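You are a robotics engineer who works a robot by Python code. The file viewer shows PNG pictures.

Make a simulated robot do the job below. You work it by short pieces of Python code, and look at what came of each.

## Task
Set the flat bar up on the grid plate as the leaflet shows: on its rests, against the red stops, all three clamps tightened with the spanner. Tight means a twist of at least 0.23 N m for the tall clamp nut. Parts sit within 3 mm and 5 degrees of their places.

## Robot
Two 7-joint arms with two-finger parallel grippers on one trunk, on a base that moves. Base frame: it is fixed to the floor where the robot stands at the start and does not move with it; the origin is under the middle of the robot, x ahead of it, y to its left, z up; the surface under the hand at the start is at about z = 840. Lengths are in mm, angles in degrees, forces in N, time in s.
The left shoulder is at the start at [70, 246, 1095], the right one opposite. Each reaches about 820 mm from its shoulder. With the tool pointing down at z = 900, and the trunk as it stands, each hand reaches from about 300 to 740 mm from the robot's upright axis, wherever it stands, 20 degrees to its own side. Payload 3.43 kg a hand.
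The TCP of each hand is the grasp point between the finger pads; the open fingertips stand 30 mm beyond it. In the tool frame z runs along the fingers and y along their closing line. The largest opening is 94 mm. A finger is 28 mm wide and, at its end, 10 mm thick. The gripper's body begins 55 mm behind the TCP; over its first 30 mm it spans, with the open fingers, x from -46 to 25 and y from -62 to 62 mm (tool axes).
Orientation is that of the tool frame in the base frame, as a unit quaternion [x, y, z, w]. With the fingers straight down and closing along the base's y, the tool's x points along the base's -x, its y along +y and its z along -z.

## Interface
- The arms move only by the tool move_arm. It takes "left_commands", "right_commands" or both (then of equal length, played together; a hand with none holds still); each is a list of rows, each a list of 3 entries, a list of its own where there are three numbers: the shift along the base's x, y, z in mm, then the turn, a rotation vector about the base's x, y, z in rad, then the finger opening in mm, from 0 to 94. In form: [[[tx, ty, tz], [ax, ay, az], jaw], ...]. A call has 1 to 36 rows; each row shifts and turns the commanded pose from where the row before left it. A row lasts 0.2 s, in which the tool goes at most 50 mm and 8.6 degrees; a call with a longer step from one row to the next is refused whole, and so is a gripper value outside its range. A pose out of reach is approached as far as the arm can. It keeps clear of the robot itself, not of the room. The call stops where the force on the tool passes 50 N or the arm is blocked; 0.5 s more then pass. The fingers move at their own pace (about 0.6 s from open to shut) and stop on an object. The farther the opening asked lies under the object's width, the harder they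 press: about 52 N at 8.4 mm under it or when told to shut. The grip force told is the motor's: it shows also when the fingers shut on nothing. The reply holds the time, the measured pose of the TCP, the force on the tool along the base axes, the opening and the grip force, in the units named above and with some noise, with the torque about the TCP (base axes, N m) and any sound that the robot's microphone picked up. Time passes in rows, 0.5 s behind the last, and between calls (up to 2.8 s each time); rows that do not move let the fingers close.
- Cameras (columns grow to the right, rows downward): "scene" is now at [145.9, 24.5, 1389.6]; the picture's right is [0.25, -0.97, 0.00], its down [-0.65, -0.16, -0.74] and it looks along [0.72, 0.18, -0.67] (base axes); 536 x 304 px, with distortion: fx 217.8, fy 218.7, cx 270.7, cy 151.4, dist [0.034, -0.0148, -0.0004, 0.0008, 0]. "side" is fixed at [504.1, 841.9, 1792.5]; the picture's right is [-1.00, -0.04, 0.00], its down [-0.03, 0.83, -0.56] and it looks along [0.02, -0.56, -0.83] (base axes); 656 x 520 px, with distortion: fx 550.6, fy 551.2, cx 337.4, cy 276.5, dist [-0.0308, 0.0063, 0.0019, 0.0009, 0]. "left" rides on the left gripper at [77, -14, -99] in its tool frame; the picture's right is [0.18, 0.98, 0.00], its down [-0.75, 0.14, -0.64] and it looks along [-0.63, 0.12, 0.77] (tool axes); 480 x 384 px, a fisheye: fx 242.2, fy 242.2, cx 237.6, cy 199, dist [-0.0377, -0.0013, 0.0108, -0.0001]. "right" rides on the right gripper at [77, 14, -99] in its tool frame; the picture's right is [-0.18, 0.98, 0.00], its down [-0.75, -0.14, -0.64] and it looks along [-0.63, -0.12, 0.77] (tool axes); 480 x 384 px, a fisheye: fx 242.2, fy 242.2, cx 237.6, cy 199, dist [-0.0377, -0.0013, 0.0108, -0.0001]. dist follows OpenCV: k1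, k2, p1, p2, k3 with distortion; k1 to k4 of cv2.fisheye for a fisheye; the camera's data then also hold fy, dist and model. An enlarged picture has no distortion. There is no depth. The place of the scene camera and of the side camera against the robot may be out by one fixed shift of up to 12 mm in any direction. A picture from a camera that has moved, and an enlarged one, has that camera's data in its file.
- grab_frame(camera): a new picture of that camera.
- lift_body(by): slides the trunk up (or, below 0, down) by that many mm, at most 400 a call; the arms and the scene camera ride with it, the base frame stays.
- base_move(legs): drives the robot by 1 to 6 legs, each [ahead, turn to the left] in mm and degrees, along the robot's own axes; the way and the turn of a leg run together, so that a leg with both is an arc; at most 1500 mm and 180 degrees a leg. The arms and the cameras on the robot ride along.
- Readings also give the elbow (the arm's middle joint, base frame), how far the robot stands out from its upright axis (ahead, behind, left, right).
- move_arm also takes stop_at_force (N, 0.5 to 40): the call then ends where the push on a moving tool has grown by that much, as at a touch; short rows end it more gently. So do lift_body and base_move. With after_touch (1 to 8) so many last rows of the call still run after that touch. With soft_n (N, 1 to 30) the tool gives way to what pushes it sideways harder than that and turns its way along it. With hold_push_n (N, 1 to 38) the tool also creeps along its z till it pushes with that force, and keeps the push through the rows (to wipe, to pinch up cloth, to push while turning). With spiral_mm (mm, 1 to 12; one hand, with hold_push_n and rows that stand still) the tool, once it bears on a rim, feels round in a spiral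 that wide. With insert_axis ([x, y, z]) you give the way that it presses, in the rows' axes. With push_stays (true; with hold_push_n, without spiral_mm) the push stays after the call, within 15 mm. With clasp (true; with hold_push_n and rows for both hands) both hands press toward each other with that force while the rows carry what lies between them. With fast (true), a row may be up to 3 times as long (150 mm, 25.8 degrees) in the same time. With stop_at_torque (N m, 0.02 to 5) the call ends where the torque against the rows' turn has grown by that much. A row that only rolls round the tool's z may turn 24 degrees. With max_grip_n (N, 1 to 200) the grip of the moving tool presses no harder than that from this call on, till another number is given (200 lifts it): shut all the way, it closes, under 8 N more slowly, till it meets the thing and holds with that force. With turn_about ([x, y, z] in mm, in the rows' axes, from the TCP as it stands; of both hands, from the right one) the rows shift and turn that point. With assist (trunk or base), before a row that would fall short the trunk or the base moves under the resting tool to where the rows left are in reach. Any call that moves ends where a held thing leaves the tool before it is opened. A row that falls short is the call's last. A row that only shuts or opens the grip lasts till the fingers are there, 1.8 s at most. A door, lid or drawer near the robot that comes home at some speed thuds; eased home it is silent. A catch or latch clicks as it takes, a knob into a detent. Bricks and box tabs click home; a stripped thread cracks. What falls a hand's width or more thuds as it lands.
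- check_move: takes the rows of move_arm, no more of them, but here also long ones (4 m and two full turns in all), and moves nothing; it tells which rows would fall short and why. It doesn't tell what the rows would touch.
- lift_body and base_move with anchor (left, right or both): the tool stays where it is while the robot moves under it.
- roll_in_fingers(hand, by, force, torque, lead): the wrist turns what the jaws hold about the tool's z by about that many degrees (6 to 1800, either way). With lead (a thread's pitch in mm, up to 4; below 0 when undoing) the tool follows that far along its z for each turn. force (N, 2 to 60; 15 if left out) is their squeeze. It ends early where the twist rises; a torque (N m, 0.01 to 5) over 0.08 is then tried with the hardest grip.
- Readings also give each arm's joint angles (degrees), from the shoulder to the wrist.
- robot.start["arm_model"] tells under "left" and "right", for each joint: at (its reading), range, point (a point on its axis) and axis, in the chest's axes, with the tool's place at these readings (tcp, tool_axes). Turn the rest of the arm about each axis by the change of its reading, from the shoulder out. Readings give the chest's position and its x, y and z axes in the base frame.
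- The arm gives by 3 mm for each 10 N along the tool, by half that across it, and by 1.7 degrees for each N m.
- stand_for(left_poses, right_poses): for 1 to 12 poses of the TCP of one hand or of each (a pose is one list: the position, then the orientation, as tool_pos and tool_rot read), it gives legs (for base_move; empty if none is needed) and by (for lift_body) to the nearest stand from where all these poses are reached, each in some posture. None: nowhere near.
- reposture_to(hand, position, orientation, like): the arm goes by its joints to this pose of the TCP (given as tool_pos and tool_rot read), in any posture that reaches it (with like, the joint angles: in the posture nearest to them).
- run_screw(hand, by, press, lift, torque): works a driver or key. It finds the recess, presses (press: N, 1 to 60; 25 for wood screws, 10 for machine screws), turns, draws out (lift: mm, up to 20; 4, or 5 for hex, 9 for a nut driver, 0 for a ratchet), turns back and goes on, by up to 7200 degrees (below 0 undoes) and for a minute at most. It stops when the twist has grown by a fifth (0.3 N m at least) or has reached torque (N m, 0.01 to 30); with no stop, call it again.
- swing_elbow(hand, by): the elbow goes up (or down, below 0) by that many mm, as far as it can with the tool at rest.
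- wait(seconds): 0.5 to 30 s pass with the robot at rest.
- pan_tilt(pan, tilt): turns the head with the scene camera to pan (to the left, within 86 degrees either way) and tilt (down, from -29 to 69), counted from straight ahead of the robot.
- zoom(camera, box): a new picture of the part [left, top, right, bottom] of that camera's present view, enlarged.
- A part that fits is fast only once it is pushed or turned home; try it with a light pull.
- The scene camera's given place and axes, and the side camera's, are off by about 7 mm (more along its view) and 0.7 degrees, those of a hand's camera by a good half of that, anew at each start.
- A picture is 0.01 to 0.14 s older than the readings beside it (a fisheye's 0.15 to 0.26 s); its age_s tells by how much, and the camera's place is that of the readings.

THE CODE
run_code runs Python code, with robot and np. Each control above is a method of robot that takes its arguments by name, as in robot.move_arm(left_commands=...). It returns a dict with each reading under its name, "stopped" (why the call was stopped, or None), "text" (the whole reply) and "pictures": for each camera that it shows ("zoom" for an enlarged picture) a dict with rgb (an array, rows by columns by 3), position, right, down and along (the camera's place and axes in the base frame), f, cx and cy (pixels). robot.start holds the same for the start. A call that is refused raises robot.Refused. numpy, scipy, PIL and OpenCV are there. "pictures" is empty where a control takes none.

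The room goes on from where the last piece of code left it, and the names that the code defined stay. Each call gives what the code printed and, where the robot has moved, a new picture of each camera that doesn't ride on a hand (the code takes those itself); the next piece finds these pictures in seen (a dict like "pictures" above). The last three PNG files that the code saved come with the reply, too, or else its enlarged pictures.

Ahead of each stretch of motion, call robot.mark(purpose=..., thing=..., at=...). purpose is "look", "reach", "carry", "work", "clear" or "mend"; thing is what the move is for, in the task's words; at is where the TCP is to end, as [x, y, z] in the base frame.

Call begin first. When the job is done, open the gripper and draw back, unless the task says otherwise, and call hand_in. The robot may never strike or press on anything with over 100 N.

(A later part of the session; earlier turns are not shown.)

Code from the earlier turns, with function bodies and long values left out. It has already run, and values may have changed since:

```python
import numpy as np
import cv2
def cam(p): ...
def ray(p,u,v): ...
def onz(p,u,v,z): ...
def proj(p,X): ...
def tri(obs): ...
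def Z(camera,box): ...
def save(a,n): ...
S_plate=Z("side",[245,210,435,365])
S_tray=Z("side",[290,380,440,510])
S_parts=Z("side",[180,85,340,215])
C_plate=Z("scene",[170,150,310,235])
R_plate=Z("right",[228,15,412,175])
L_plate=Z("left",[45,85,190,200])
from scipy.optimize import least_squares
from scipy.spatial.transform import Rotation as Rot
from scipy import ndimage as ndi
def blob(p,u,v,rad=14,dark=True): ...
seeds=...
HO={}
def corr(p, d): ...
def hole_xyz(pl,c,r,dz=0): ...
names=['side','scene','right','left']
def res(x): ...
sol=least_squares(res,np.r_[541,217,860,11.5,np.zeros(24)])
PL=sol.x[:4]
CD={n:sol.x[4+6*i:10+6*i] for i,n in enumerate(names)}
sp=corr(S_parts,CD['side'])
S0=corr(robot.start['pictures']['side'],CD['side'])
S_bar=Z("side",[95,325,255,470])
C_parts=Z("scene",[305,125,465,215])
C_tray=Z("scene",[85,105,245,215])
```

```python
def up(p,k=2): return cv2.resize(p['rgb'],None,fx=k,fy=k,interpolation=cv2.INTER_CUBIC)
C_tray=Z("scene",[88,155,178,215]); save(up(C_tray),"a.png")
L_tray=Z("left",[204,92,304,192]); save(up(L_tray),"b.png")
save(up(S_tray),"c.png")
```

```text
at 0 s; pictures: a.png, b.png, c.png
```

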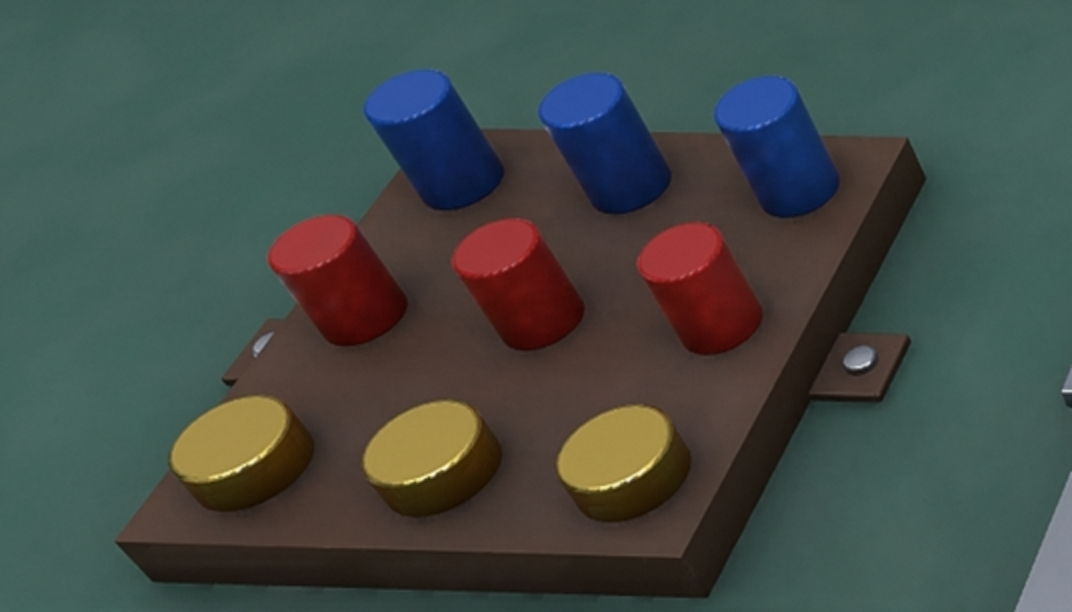

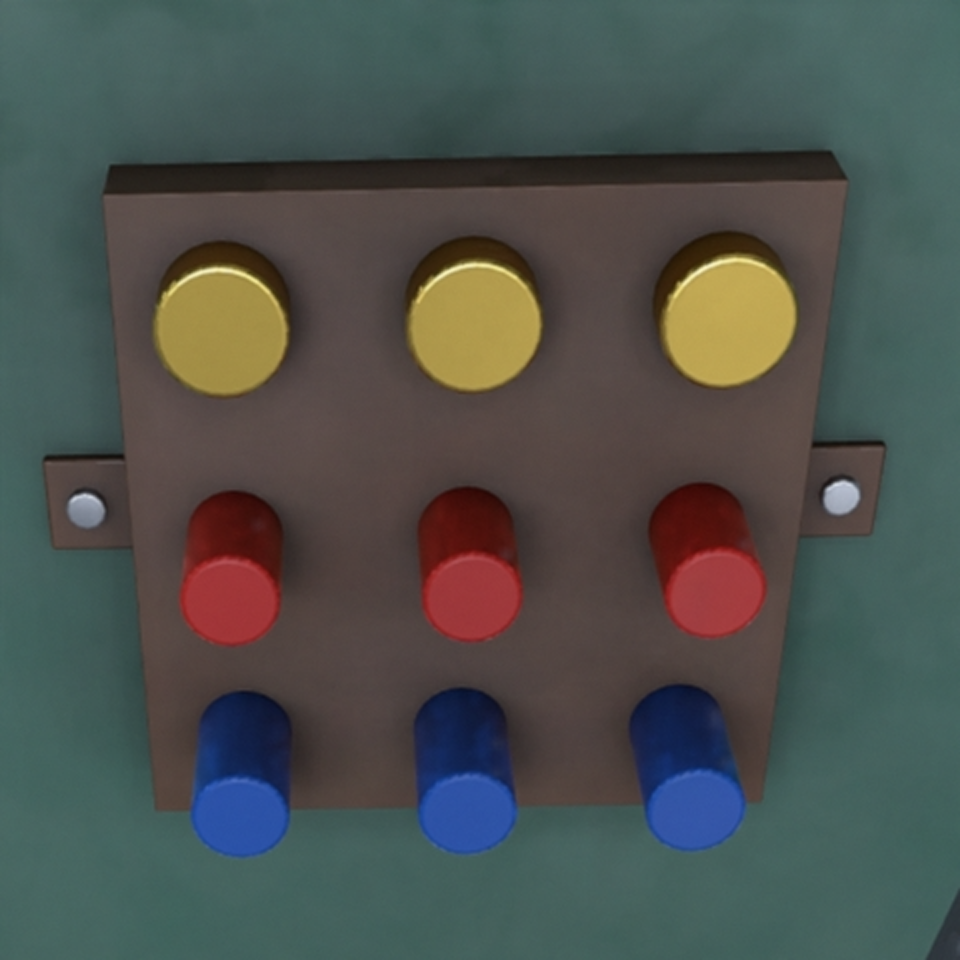

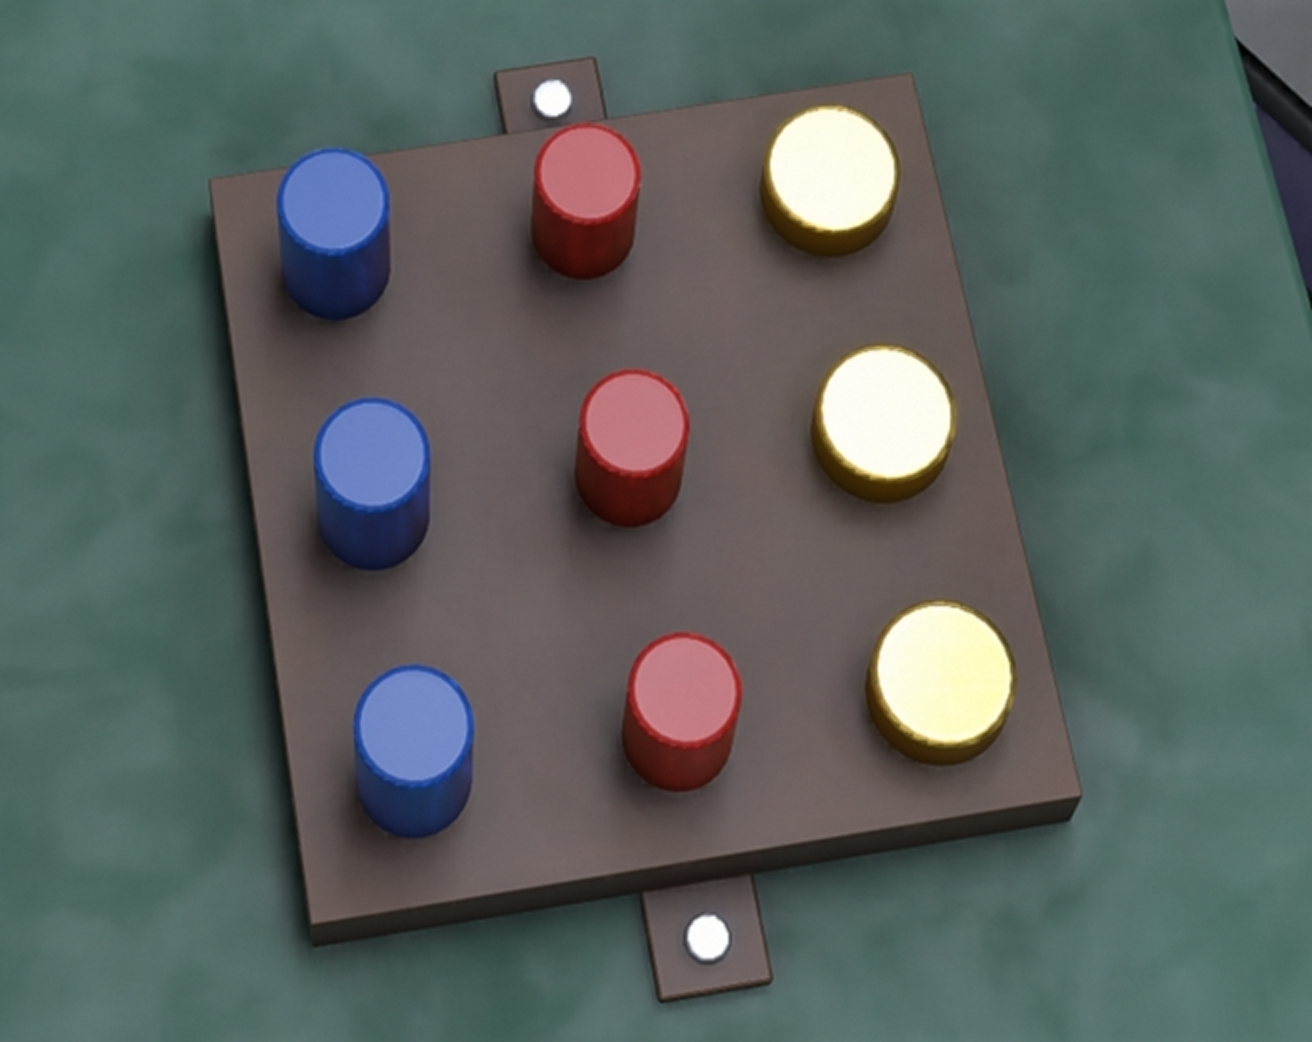

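```python
h=lambda u,v:((u-0.5)/2,(v-0.5)/2)
TP={ # name: [(cam, pic, u, v)]
'Y0':[('side',S_tray,*h(942,675)),('left',L_tray,*h(728,320)),('scene',C_tray,*h(231,438))],
'Y1':[('side',S_tray,*h(886,413)),('left',L_tray,*h(474,325)),('scene',C_tray,*h(422,443))],
'Y2':[('side',S_tray,*h(832,169)),('left',L_tray,*h(221,330)),('scene',C_tray,*h(616,448))],
'R0':[('side',S_tray,*h(684,690)),('left',L_tray,*h(715,592)),('scene',C_tray,*h(313,245))],
'R1':[('side',S_tray,*h(635,423)),('left',L_tray,*h(472,596)),('scene',C_tray,*h(496,249))],
'R2':[('side',S_tray,*h(588,174)),('left',L_tray,*h(230,600)),('scene',C_tray,*h(681,253))],
'B0':[('side',S_tray,*h(414,724)),('left',L_tray,*h(695,810)),('scene',C_tray,*h(407,98))],
'B1':[('side',S_tray,*h(372,454)),('left',L_tray,*h(467,813)),('scene',C_tray,*h(581,101))],
'B2':[('side',S_tray,*h(333,201)),('left',L_tray,*h(240,816)),('scene',C_tray,*h(757,104))],
'T00':[('side',S_tray,*h(1081,796)),('left',L_tray,*h(847,180)),('scene',C_tray,*h(117,542))],
'T20':[('side',S_tray,*h(912,74)),('left',L_tray,*h(104,195)),('scene',C_tray,*h(682,557))],
'T22':[('side',S_tray,*h(209,180)),('left',L_tray,*h(156,810)),('scene',C_tray,*h(907,138))],
'T20b':[('left',L_tray,*h(110,166)),('scene',C_tray,*h(707,597))],
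'T00b':[('side',S_tray,*h(1070,821)),('left',L_tray,*h(833,151)),('scene',C_tray,*h(153,581))],
'nutA':[('side',S_parts,69.5,123),('scene',C_parts,316,43)],
'nutB':[('side',S_parts,227,205),('scene',C_parts,260,99)],
'nutC':[('side',S_parts,531,105),('scene',C_parts,424,262)],
'wA':[('side',S_parts,245,293),('scene',C_parts,190.5,108)],
'wB':[('side',S_parts,340,204),('scene',C_parts,283,154),],
'wC':[('side',S_parts,435,126),('scene',C_parts,385,209)],
'clA':[('side',S_parts,292,444),('scene',C_parts,63.5,115),('left',L_plate,134,408)],
'clB':[('side',S_parts,467,203),('scene',C_parts,297,214)],
'st11':[('side',S_plate,394,277),('scene',C_plate,148,120),('right',R_plate,310.5,256),('left',L_plate,329,296)],
'st51':[('side',S_plate,346,58),('scene',C_plate,363,128),('right',R_plate,113,332),('left',L_plate,150,298)],
'st33':[('side',S_plate,232,181),('scene',C_plate,270,50),('right',R_plate,210,381),('left',L_plate,278.5,370)],
}
keys=list(TP)
X0=np.array([tri([(corr(p,CD[c]),u,v) for c,p,u,v in TP[k]])[0] for k in keys])
def res2(x):
    out=[res(x[:28])]; X=x[28:].reshape(-1,3)
    cd={n:x[4+6*i:10+6*i] for i,n in enumerate(names)}
    for k,Xk in zip(keys,X):
        for c,p,u,v in TP[k]: out.append((proj(corr(p,cd[c]),Xk)[0]-[u,v])/0.7)
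    return np.concatenate(out)
sol=least_squares(res2,np.r_[sol.x[:28],X0.ravel()])
PL=sol.x[:4]; CD={n:sol.x[4+6*i:10+6*i] for i,n in enumerate(names)}
print(PL, np.sqrt(np.diag(np.linalg.inv(sol.jac.T@sol.jac)))[:4], np.std(sol.fun))
for n in names: print(n,CD[n].round(2))
PT=dict(zip(keys,sol.x[28:].reshape(-1,3)))
for k in keys: print(k,PT[k].round(1),tri([(corr(p,CD[c]),u,v) for c,p,u,v in TP[k]])[1])
for k,cr in dict(st11=(1,1),st51=(5,1),st33=(3,3)).items(): print(k,(PT[k]-hole_xyz(PL,*cr)).round(1))
st=corr(S_tray,CD['side'])
for k,a,b in [('Y1',(818,413),(955,413)),('R1',(581,423),(689,423)),('B1',(315,454),(429,454))]:
    print(k,np.linalg.norm(onz(st,*h(*a),PT[k][2])-onz(st,*h(*b),PT[k][2])))
```

```text
[540.05670456 216.35406932 863.26442189  11.5414596 ] [1.69218611 1.74436864 1.65697304 0.14530137] 0.4634344195215665
side [-0.76  5.13  2.41  0.49  0.1  -0.14]
scene [ 6.05  5.38 12.34  0.64 -0.33  0.82]
right [ 1.12  2.68 -2.65  0.22  0.37  0.14]
left [-0.41 -2.02 -0.66 -0.23 -0.47 -0.05]
Y0 [409.3 582.6 871.4] [0.2, 0.4, 0.3]
Y1 [420.  528.6 871.9] [0.1, 0.2, 0.2]
Y2 [431.1 474.7 871.8] [0.1, 0.2, 0.3]
R0 [463.  593.4 890.7] [0.1, 0.0, 0.0]
R1 [473.9 539.6 890.9] [0.0, 0.1, 0.1]
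R2 [484.9 485.8 890.9] [0.1, 0.1, 0.1]
B0 [516.7 604.2 897.3] [0.1, 0.2, 0.3]
B1 [527.8 550.5 897.1] [0.1, 0.1, 0.1]
B2 [538.9 496.7 897. ] [0.1, 0.2, 0.1]
T00 [380.1 601.8 857.1] [0.2, 0.1, 0.1]
T20 [412.  445.6 857.5] [0.3, 0.3, 0.3]
T22 [568.1 477.5 857.6] [0.0, 0.1, 0.1]
T20b [412.1 445.6 838.5] [0.1, 0.1]
T00b [380.  602.1 838.3] [0.1, 0.1, 0.1]
nutA [ 920.  -287.1  854.5] [0.4, 0.4]
nutB [ 806.1 -214.2  854. ] [0.3, 0.3]
nutC [ 621.4 -319.9  854.1] [0.0, 0.0]
wA [ 786.3 -146.3  844.4] [0.0, 0.0]
wB [ 737.5 -229.7  844.4] [0.0, 0.0]
wC [ 684.3 -307.9  844.7] [0.4, 0.4]
clA [739.5 -17.4 849.9] [0.4, 0.4, 0.7]
clB [ 655.8 -228.3  849.7] [0.1, 0.1]
st11 [485.  286.9 927.9] [0.5, 0.8, 0.5, 0.5]
st51 [516.3 129.6 925.8] [0.5, 0.9, 1.6, 1.5]
st33 [578.9 224.2 925.5] [0.3, 0.7, 0.4, 1.0]
st11 [ 0.1  0.1 64.6]
st51 [-0.6 -0.4 62.5]
st33 [-0.3 -0.2 62.3]
Y1 29.06257545065997
R1 22.39867866446718
B1 23.37611901206056
at 0 s; pictures: none, as the robot has not moved
```

```python
C_bar=Z("scene",[160,105,250,156]); save(up(C_bar),"a.png")
S_sp=Z("side",[200,70,310,150]); save(up(S_sp),"b.png")
C_sp=Z("scene",[375,142,465,210]); save(up(C_sp),"c.png")
```

```text
at 0 s; pictures: a.png, b.png, c.png
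```

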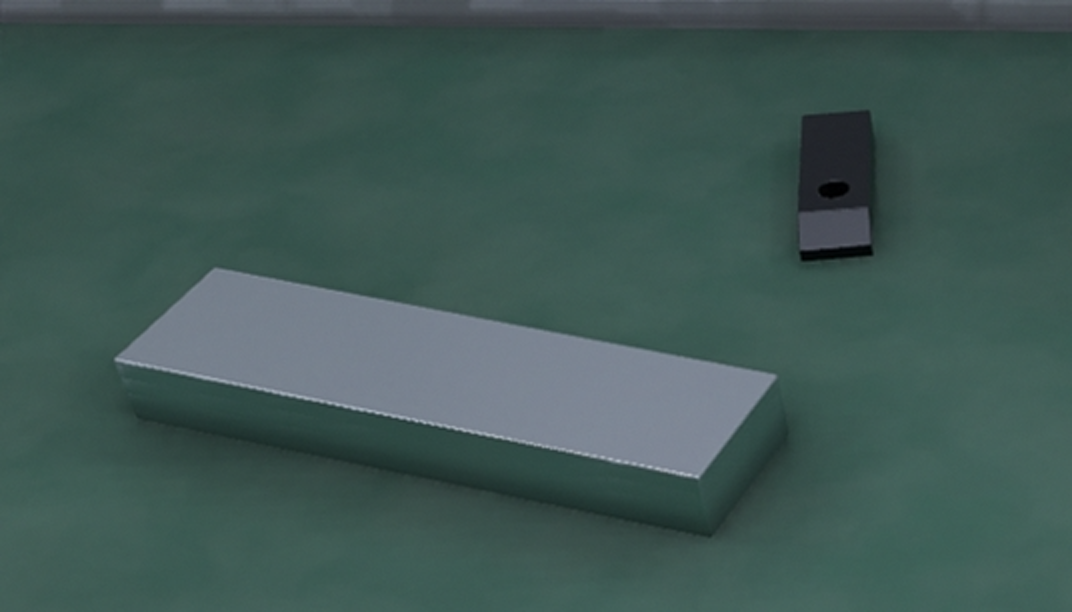

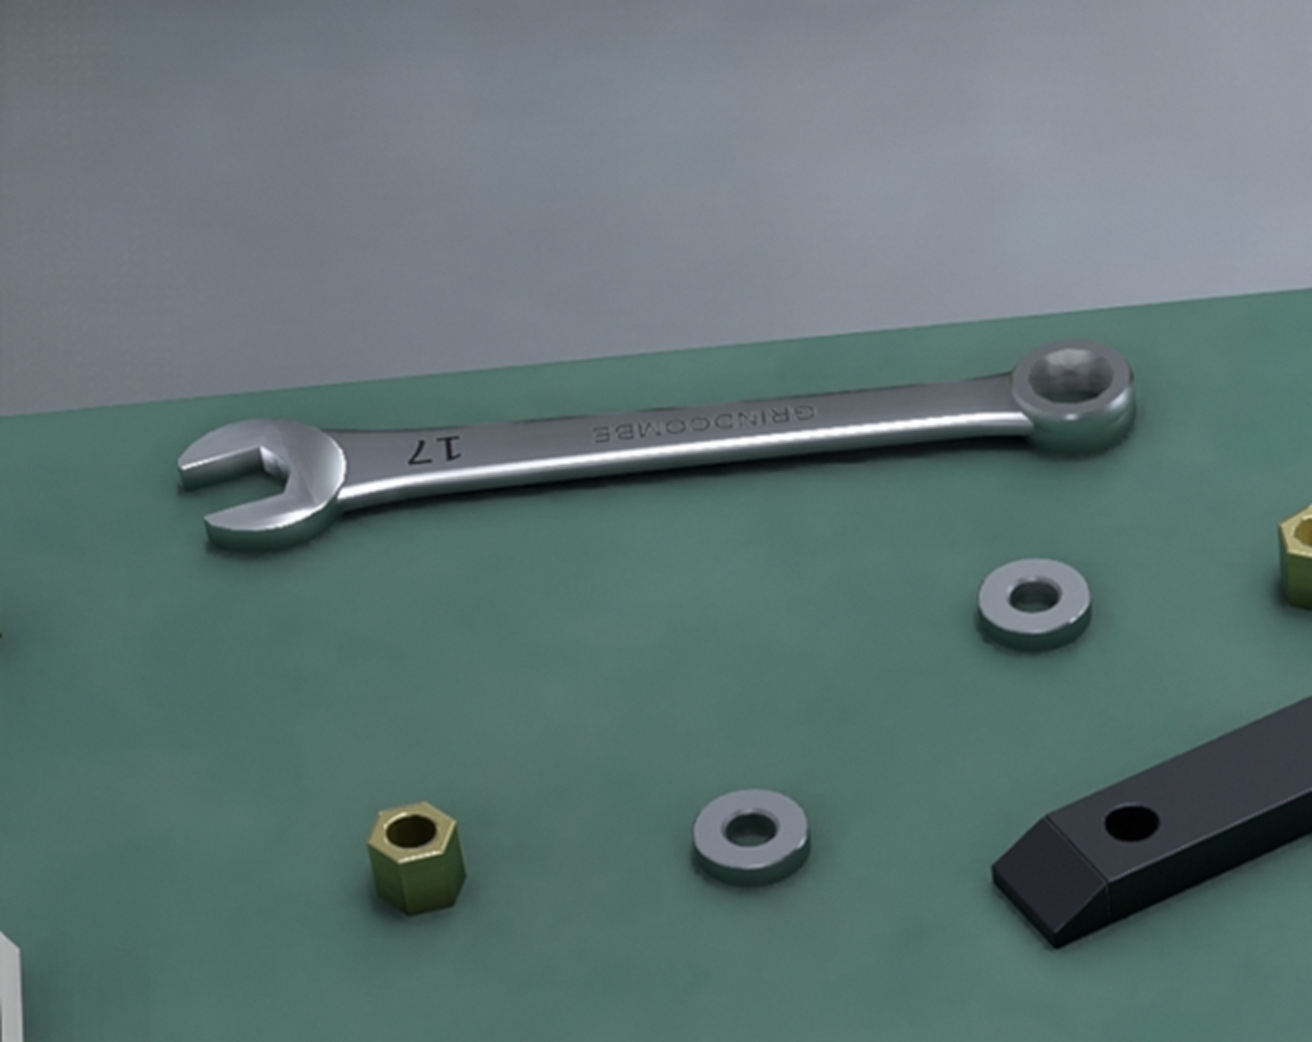

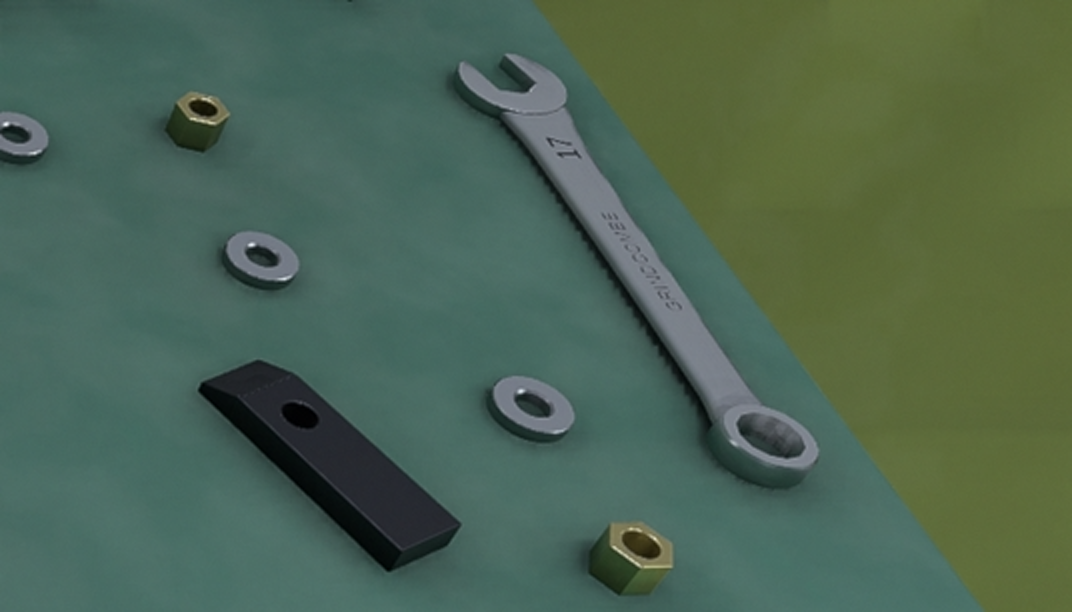

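```python
def T2(*obs):
    return tri([(corr(p,CD[c]),u,v) for c,p,u,v in obs])
M={
'bar_far_r':[('side',S_bar,449,52),('scene',C_bar,*h(777,376))],
'bar_near_r':[('side',S_bar,550,61),('scene',C_bar,*h(699,476))],
'bar_near_l':[('side',S_bar,455,469),('scene',C_bar,*h(115,359))],
'bar_far_l':[('side',S_bar,339,458),('scene',C_bar,*h(217,268))],
'bar_near_l_b':[('side',S_bar,463,484),('scene',C_bar,*h(138,416))],
'clC':[('side',S_bar,207,108),('scene',C_bar,*h(833,189))],
'clC_h1':[('side',S_bar,101,116),('scene',C_bar,*h(869,111))],
'clC_h2':[('side',S_bar,107,159),('scene',C_bar,*h(803,115))],
'clC_n1':[('side',S_bar,262,79),('scene',C_bar,*h(870,246))],
'clC_n2':[('side',S_bar,269,120),('scene',C_bar,*h(800,250))],
'ring':[('side',S_sp,*h(1071,377)),('scene',C_sp,*h(769,436))],
'jaw1':[('side',S_sp,*h(180,465)),('scene',C_sp,*h(505,55))],
'jaw2':[('side',S_sp,*h(206,518)),('scene',C_sp,*h(461,62))],
'clB_h1':[('side',S_parts,528,161),('scene',C_sp,*h(460,523))],
'clB_h2':[('side',S_parts,549,180),('scene',C_sp,*h(401,550))],
'clB_n1':[('side',S_sp,*h(993,868)),('scene',C_sp,*h(259,361))],
'clB_n2':[('side',S_sp,*h(1056,933)),('scene',C_sp,*h(199,385))],
'clA_h1':[('side',S_parts,328,379),('scene',C_parts,116,133)],
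'clA_h2':[('side',S_parts,363,395),('scene',C_parts,104,145)],
}
for k in M:
    X,e=T2(*M[k]); PT[k]=X; print(k,X.round(1),e)
n=np.linalg.norm
print('bar',n(PT['bar_far_r']-PT['bar_far_l']),n(PT['bar_near_r']-PT['bar_near_l']),n(PT['bar_far_r']-PT['bar_near_r']),n(PT['bar_far_l']-PT['bar_near_l']))
print('clamp',n(PT['clC_h1']-PT['clC_h2']),n((PT['clC_h1']+PT['clC_h2'])/2-PT['clC']),n((PT['clC_n1']+PT['clC_n2'])[:2]/2-PT['clC'][:2]))
ss=corr(S_sp,CD['side'])
for k,a,b,z in [('washer OD',(694,830),(809,828),844.5),('washer ID',(725,829),(776,828),844.5),('clamp hole',(1105,823),(1159,821),850),('nut hole',(386,830),(437,829),854),('ring ID',(1029,379),(1113,376),850),('ring OD',(1011,380),(1132,376),850)]:
    print(k,n(onz(ss,*h(*a),z)-onz(ss,*h(*b),z)))
def quat(yaw,tilt=None):
    R=Rot.from_euler('z',yaw,degrees=True)*Rot.from_quat([0,1,0,0])
    if tilt is not None: R=Rot.from_rotvec(np.radians(tilt))*R
    return R.as_quat()
def P(p,yaw): return [float(v) for v in p]+[float(v) for v in quat(yaw)]
print(robot.stand_for(left_poses=[P([409,582,890],11.5),P([517,604,905],11.5),P([540,96,890],11.5),P([540,96,1000],11.5)])['text'])
print(robot.stand_for(left_poses=[P([409,582,890],11.5),P([517,604,905],11.5),P([540,96,890],11.5),P([748,470,875],-3),P([905,400,870],19)])['text'])
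print(robot.stand_for(right_poses=[P([920,-287,870],0),P([770,-360,870],-12),P([485,287,960],11.5),P([579,224,960],11.5)])['text'])
```

```text
bar_far_r [768.1 363.2 862.5] [0.4, 0.4]
bar_near_r [713.8 366.4 863.1] [0.5, 0.5]
bar_near_l [726.8 580.9 863.1] [0.7, 0.7]
bar_far_l [782.4 577.8 862. ] [0.8, 0.8]
bar_near_l_b [727.4 581.  838.9] [0.4, 0.4]
clC [893.  395.7 850.3] [0.3, 0.3]
clC_h1 [947.5 402.7 850. ] [0.0, 0.0]
clC_h2 [938.1 426.4 850. ] [0.7, 0.7]
clC_n1 [870.9 373.7 843.1] [0.5, 0.5]
clC_n2 [862.  397.3 843.4] [0.9, 0.9]
ring [ 682.1 -377.   849.5] [0.2, 0.2]
jaw1 [ 879.5 -342.2  845.1] [0.1, 0.1]
jaw2 [ 870.4 -323.8  845.4] [0.2, 0.2]
clB_h1 [ 620.2 -270.2  850. ] [0.6, 0.6]
clB_h2 [ 604.9 -250.4  851. ] [0.3, 0.3]
clB_n1 [ 685.2 -222.1  842.4] [0.4, 0.4]
clB_n2 [ 669.3 -201.   843. ] [0.3, 0.3]
clA_h1 [724.9 -70.4 849.7] [0.0, 0.0]
clA_h2 [703.1 -58.5 850.6] [0.9, 0.9]
bar 215.0183053020339 214.88268820503964 54.39988415245635 55.68001891203739
clamp 25.452443732745444 53.27228244567682 28.42771501043669
washer OD 24.55349136917492
washer ID 10.887937267883398
clamp hole 11.487916672966415
nut hole 10.762874946670816
ring ID 18.94897221393506
ring OD 27.29280100077717
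legs: [[150.0, 0.0]]
by: 0.0
legs: [[0.0, 14.0], [309.2, 0.0], [0.0, -29.0]]
by: 100.0
legs: [[0.0, 14.0], [309.2, 0.0], [0.0, 1.0]]
by: 0.0
at 0 s; pictures: scene, side
```

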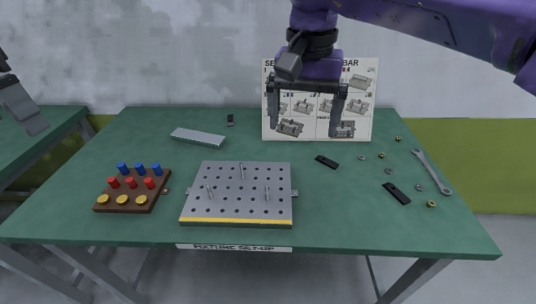

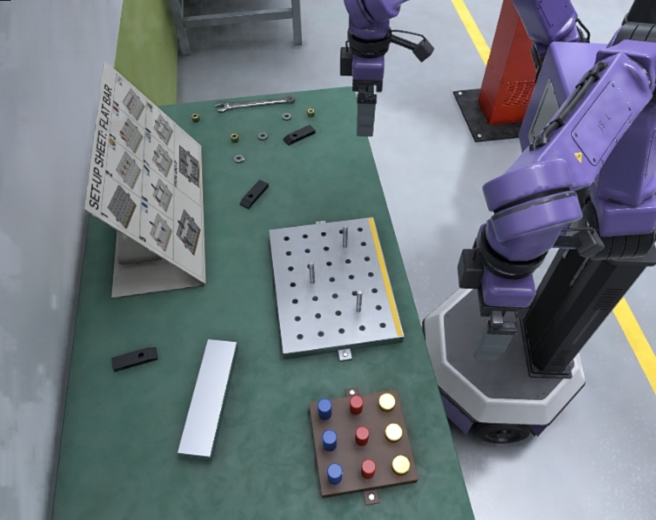

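```python
save(up(Z("side",[400,0,656,460])),"a.png")
save(up(Z("scene",[0,200,536,304])),"b.png")
save(up(robot.start['pictures']['left']),"c.png")
A0=np.radians(PL[3]); EV=np.array([np.cos(A0),np.sin(A0),0]); EU=np.array([np.sin(A0),-np.cos(A0),0])
ab=lambda X:np.array([X@EV,-X@EU,X[2]]).round(0)
C0=corr(robot.start['pictures']['scene'],CD['scene'])
print(ab(onz(C0,502,254,840)),ab(onz(C0,0,236,840)))
print(ab(onz(S0,423,322,200)),ab(onz(S0,443,396,200)),ab(onz(S0,487,421,200)))
```

```text
[ 413. -541.  840.] [413. 719. 840.]
[ 236. -127.  200.] [239. 135. 200.] [130. 232. 200.]
at 0 s; pictures: a.png, b.png, c.png
```

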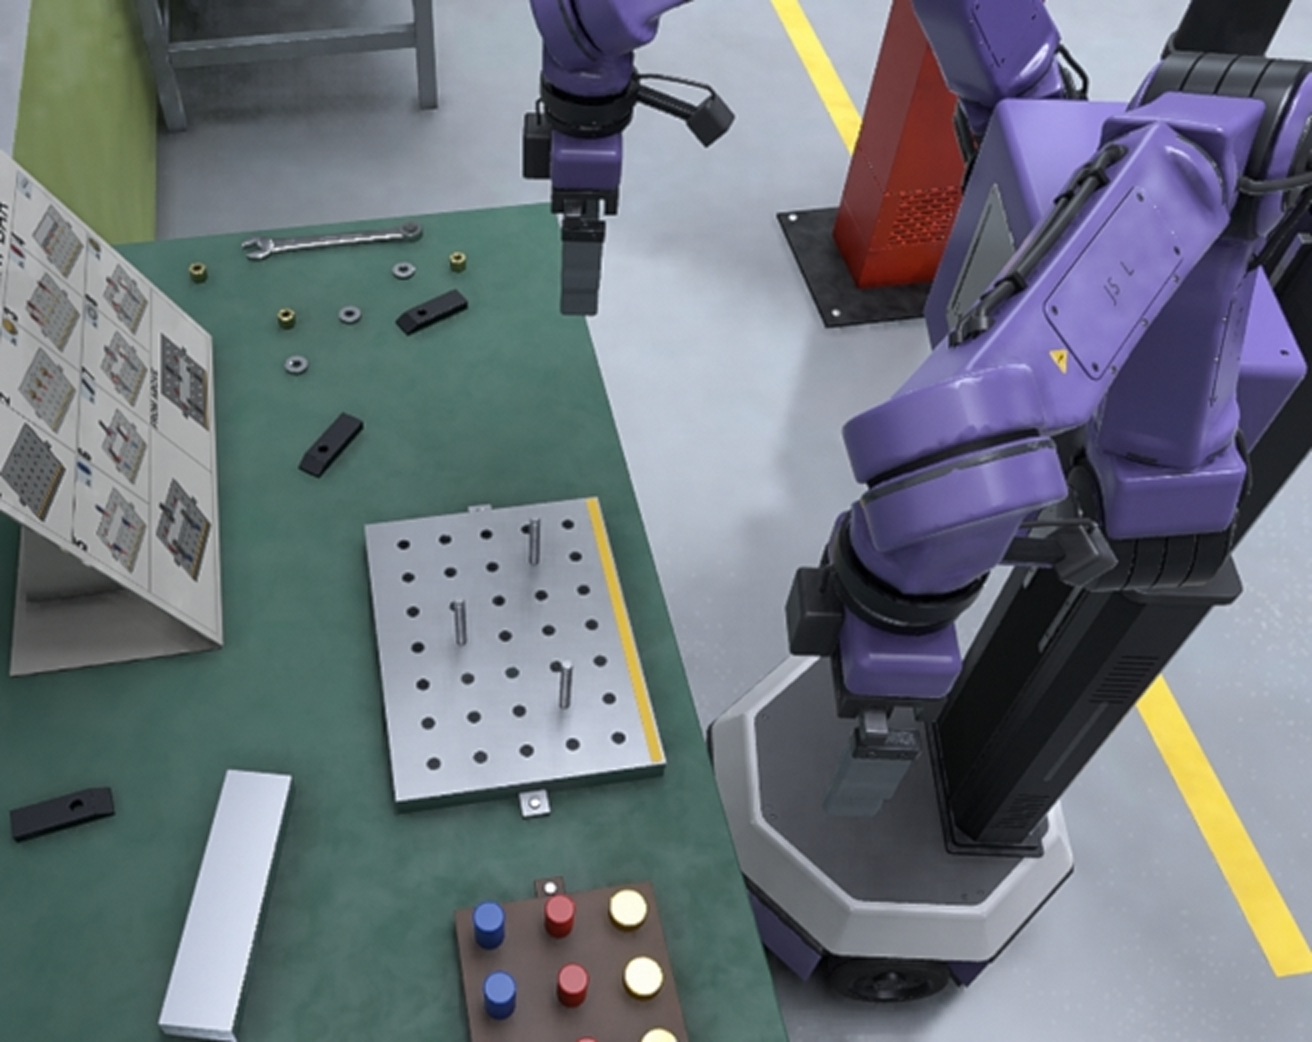

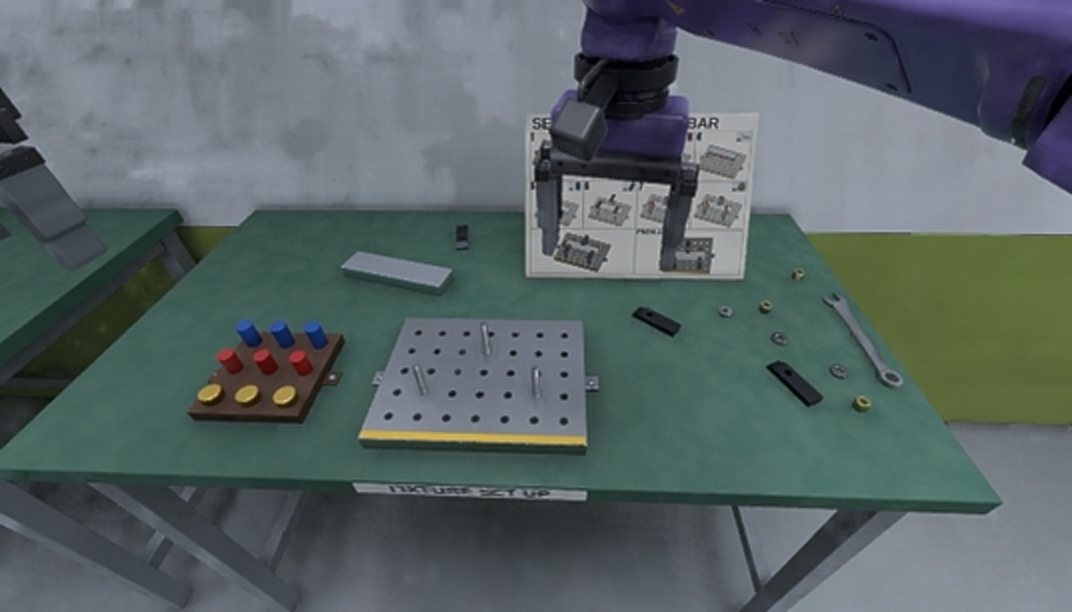

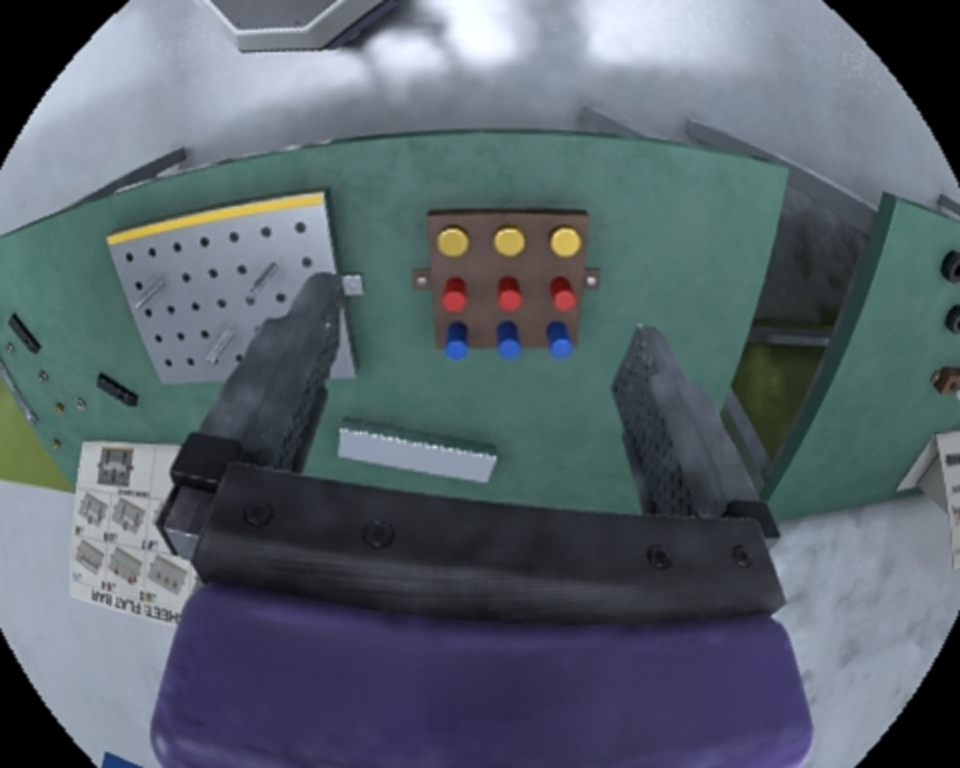

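```python
zz=corr(Z("side",[400,0,656,460]),CD['side'])
def ony(p,u,v,y):
    o,d=ray(p,u,v); return o+d*(y-o[1])/d[1]
for y in (-180,-150,-120):
    print(y,ony(zz,*h(998,100),y).round(),ony(zz,*h(926,318),y).round(),ony(zz,*h(945,345),y).round())
AM=robot.start['arm_model']
def fk(hand,q):
    m=AM[hand]; R=np.eye(3); t=np.zeros(3); pts=[]
    for i in range(7):
        ax=np.array(m['axis'][i]); ax/=np.linalg.norm(ax); p=np.array(m['point'][i])
        pts.append(R@p+t)
        Ri=Rot.from_rotvec(ax*np.radians(q[i]-m['at'][i])).as_matrix()
        t=t+R@(p-Ri@p); R=R@Ri
    return R@np.array(m['tcp'])+t, R@np.array(m['tool_axes']).T, np.array(pts)
for hand in ('left','right'):
    p,R,pts=fk(hand,AM[hand]['at']); print(np.linalg.norm(pts[3]-pts[1]),np.linalg.norm(pts[5]-pts[3]))
    for q4 in (2,10,20,30,60,120,144):
        q=list(AM[hand]['at']); q[3]=q4; pts=fk(hand,q)[2]; print(q4,round(np.linalg.norm(pts[5]-pts[1])),end='; ')
    print()
def rows_to(p0,q0,p1,q1,jaw,n=1):
    d=(np.array(p1)-p0)/n; rv=(Rot.from_quat(q1)*Rot.from_quat(q0).inv()).as_rotvec()/n
    return [[d.tolist(),rv.tolist(),jaw] for _ in range(n)]
st0=robot.start
for tgt,yaw in [([431,475,890],11.5),([409,582,890],11.5),([517,604,905],11.5),([556,138,895],11.5),([330,150,895],0),([280,180,895],0),([250,180,895],0),([220,180,895],0),([280,20,895],0),([240,20,895],0)]:
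    print(tgt,robot.check_move(left_commands=rows_to(st0['left_tool_pos'],st0['left_tool_rot'],tgt,quat(yaw),40))['text'])
```

```text
-180 [ 119. -180. 1156.] [ 114. -180.  906.] [  84. -180.  870.]
-150 [ 131. -150. 1174.] [ 126. -150.  932.] [  96. -150.  897.]
-120 [ 142. -120. 1193.] [ 137. -120.  958.] [ 109. -120.  924.]
291.0742345175883 335.7402716386582
2 625; 10 627; 20 625; 30 618; 60 571; 120 365; 144 253; 
291.07722343048414 335.73525284068694
2 625; 10 627; 20 625; 30 618; 60 570; 120 365; 144 253; 
[431, 475, 890] every row is in reach
[409, 582, 890] every row is in reach
[517, 604, 905] every row is in reach
[556, 138, 895] every row is in reach
[330, 150, 895] left hand would fall short: row 1 (row 1: the arm would meet the robot's body; short by 404.0 mm and 0.0 degrees; another posture of the arm reaches the last pose; with assist the robot looks for a place from which the rows are in reach)
[280, 180, 895] left hand would fall short: row 1 (row 1: the arm would meet the robot's body; short by 389.0 mm and 0.0 degrees; the last pose is in reach with the trunk moved by -150.0 mm; with assist the robot looks for a place from which the rows are in reach)
[250, 180, 895] left hand would fall short: row 1 (row 1: the arm would meet the robot's body; short by 396.0 mm and 0.0 degrees; the last pose is in reach with the trunk moved by -200.0 mm; with assist the robot looks for a place from which the rows are in reach)
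[220, 180, 895] left hand would fall short: row 1 (row 1: the arm would meet the robot's body; short by 404.0 mm and 0.0 degrees; the last pose is in reach with the trunk moved by -250.0 mm; with assist the robot looks for a place from which the rows are in reach)
[280, 20, 895] left hand would fall short: row 1 (row 1: the arm would meet the robot's body; short by 517.0 mm and 0.0 degrees; another posture of the arm reaches the last pose; with assist the robot looks for a place from which the rows are in reach)
[240, 20, 895] left hand would fall short: row 1 (row 1: the arm would meet the robot's body; short by 525.0 mm and 0.0 degrees; another posture of the arm reaches the last pose; with assist the robot looks for a place from which the rows are in reach)
at 0 s; pictures: scene, side, 035_zoom.png
```

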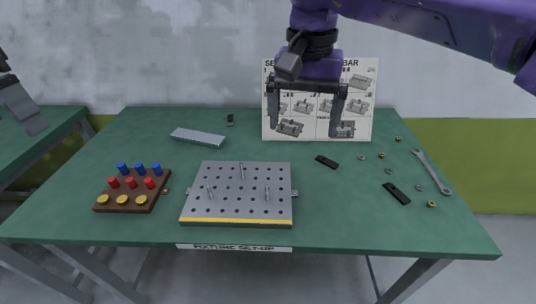

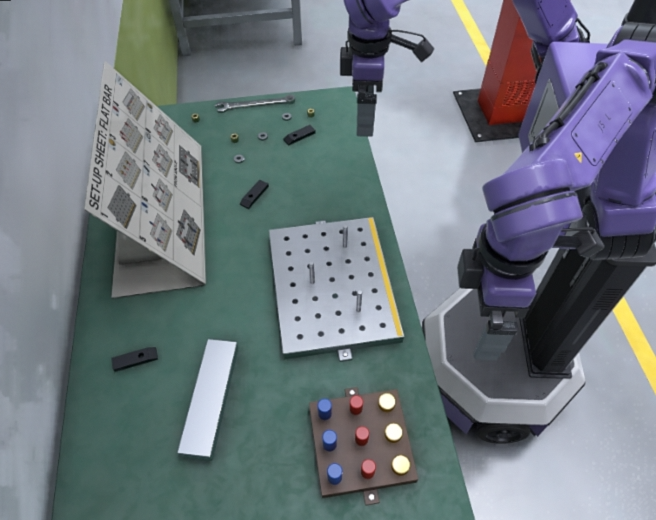

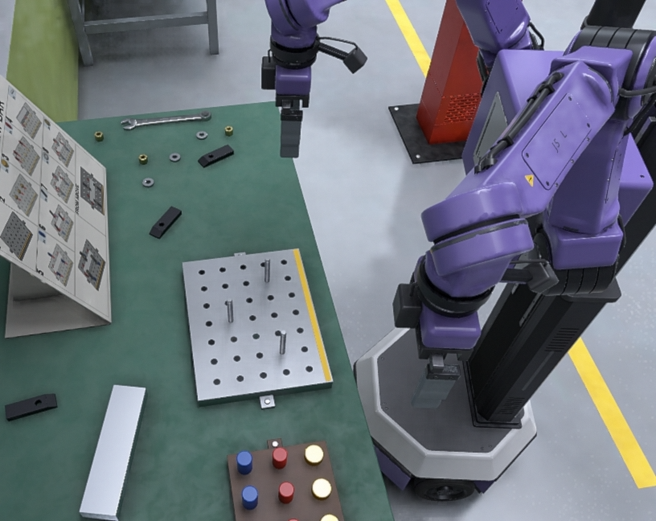

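```python
def W(a,b,z): return a*EV-b*EU+np.array([0,0,z])
def vcheck(hand,stand,path,dz=0):
    a0,b0,hd=stand; rows=[]; p=np.array(st0[hand+'_tool_pos']); q=st0[hand+'_tool_rot']
    Rz=Rot.from_euler('z',-hd,degrees=True)
    for w in path:
        a,b,z,yaw=w[:4]
        p1=Rz.apply([a-a0,b-b0,z-dz]); q1=quat(yaw-hd, Rz.apply(w[4]) if len(w)>4 else None)
        rows+=rows_to(p,q,p1,q1,40); p,q=p1,q1
    return robot.check_move(**{hand+'_commands':rows})['text'][:420]
Lp=[(517,379,1000,0),(517,379,888,0),(517,379,990,0),(572,24,990,0),(572,24,895,0),(572,24,990,0),(517,489,990,0),(517,489,888,0),(517,489,990,0),(492,184,990,0),(492,184,910,0),(492,184,990,0),(492,24,990,0),(492,24,910,0),(492,24,990,0),(827,340,990,-15),(827,340,870,-15)]
Rp=[(708,-180,1000,-20),(708,-180,870,50),(708,-180,1000,50),(515,184,1000,0),(515,184,930,0),(532,184,1000,0),(844,-465,1000,-20),(844,-465,870,-20),(844,-465,1000,-20),(532,24,1000,0),(532,24,940,0)]
for stand in [(160,0,0),(190,-40,0),(210,0,0),(210,-40,0),(230,0,0)]:
    print(stand); print('  L',vcheck('left',stand,Lp)); print('  R',vcheck('right',stand,Rp))
```

```text
(160, 0, 0)
  L left hand would fall short: row 4, 5, 6, 7, 10, 11, 12, 13, 14, 15, 16 (row 4: the arm would meet the robot's body; short by 321.0 mm and 0.0 degrees; another posture of the arm reaches the last pose; with assist the robot looks for a place from which the rows are in reach)
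  R right hand would fall short: row 7, 8, 9 (row 7: the arm is stretched; short by 45.0 mm and 1.0 degrees; another posture of the arm reaches the last pose; with assist the robot looks for a place from which the rows are in reach)
(190, -40, 0)
  L left hand would fall short: row 4, 5, 6, 7, 10, 11, 12, 13, 14, 15, 16 (row 4: the arm would meet the robot's body; short by 312.0 mm and 0.0 degrees; another posture of the arm reaches the last pose; with assist the robot looks for a place from which the rows are in reach)
  R every row is in reach
(210, 0, 0)
  L left hand would fall short: row 1, 2, 3, 4, 5, 6, 7, 10, 11, 12, 13, 14, 15, 16 (row 1: the arm would meet the robot's body; short by 153.0 mm and 0.0 degrees; another posture of the arm reaches the last pose; with assist the robot looks for a place from which the rows are in reach)
  R every row is in reach
(210, -40, 0)
  L left hand would fall short: row 4, 5, 6, 7, 10, 11, 12, 13, 14, 15, 16 (row 4: the arm would meet the robot's body; short by 336.0 mm and 0.0 degrees; another posture of the arm reaches the last pose; with assist the robot looks for a place from which the rows are in reach)
  R every row is in reach
(230, 0, 0)
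  L left hand would fall short: row 1, 2, 3, 4, 5, 6, 7, 10, 11, 12, 13, 14, 15, 16 (row 1: the arm would meet the robot's body; short by 166.0 mm and 0.0 degrees; another posture of the arm reaches the last pose; with assist the robot looks for a place from which the rows are in reach)
  R every row is in reach
at 0 s; pictures: scene, side
```

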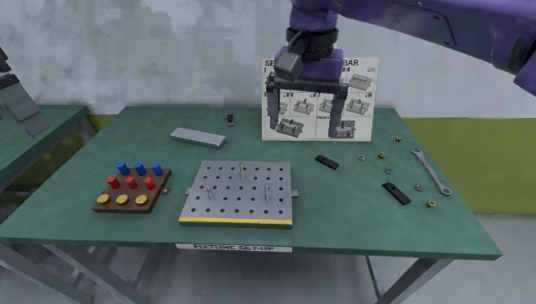

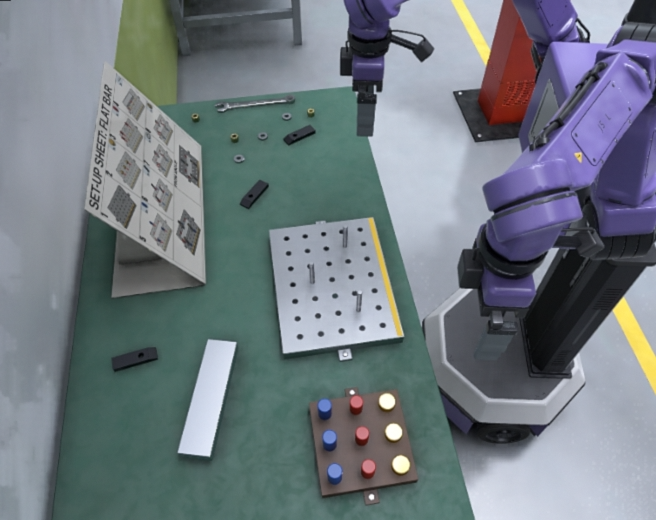

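```python
def vrows(hand,stand,path,dz=0):
    a0,b0,hd=stand; rows=[]; p=np.array(st0[hand+'_tool_pos']); q=st0[hand+'_tool_rot']
    Rz=Rot.from_euler('z',-hd,degrees=True)
    for w in path:
        a,b,z,yaw=w[:4]
        p1=Rz.apply([a-a0,b-b0,z-dz]); q1=quat(yaw-hd, Rz.apply(w[4]) if len(w)>4 else None)
        rows+=rows_to(p,q,p1,q1,40); p,q=p1,q1
    return rows
def vcheck2(stand,L,R,dz=0):
    l=vrows('left',stand,L,dz); r=vrows('right',stand,R,dz); z=[[0,0,0],[0,0,0],40]
    while len(l)<len(r): l.append(z)
    while len(r)<len(l): r.append(z)
    return robot.check_move(left_commands=l,right_commands=r)['text'][:420]
Rpark=[(620,-300,1080,0)]
for stand in [(160,0,0),(190,-40,0),(210,0,0),(210,-40,0),(230,0,0)]:
    print(stand,'  L',vcheck2(stand,Lp,Rpark))
```

```text
(160, 0, 0)   L left hand would fall short: row 4, 5, 6, 7, 10, 11, 12, 13, 14, 15, 16 (row 4: the arm would meet the robot's body; short by 321.0 mm and 0.0 degrees; another posture of the arm reaches the last pose; with assist the robot looks for a place from which the rows are in reach)
(190, -40, 0)   L left hand would fall short: row 4, 5, 6, 7, 10, 11, 12, 13, 14, 15, 16 (row 4: the arm would meet the robot's body; short by 309.0 mm and 0.0 degrees; another posture of the arm reaches the last pose; with assist the robot looks for a place from which the rows are in reach)
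(210, 0, 0)   L left hand would fall short: row 1, 2, 3, 4, 5, 6, 7, 10, 11, 12, 13, 14, 15, 16 (row 1: the arm would meet the robot's body; short by 152.0 mm and 0.0 degrees; another posture of the arm reaches the last pose; with assist the robot looks for a place from which the rows are in reach)
(210, -40, 0)   L left hand would fall short: row 4, 5, 6, 7, 10, 11, 12, 13, 14, 15, 16 (row 4: the arm would meet the robot's body; short by 334.0 mm and 0.0 degrees; another posture of the arm reaches the last pose; with assist the robot looks for a place from which the rows are in reach)
(230, 0, 0)   L left hand would fall short: row 1, 2, 3, 4, 5, 6, 7, 10, 11, 12, 13, 14, 15, 16 (row 1: the arm would meet the robot's body; short by 166.0 mm and 0.0 degrees; another posture of the arm reaches the last pose; with assist the robot looks for a place from which the rows are in reach)
at 0 s; pictures: scene, side
```

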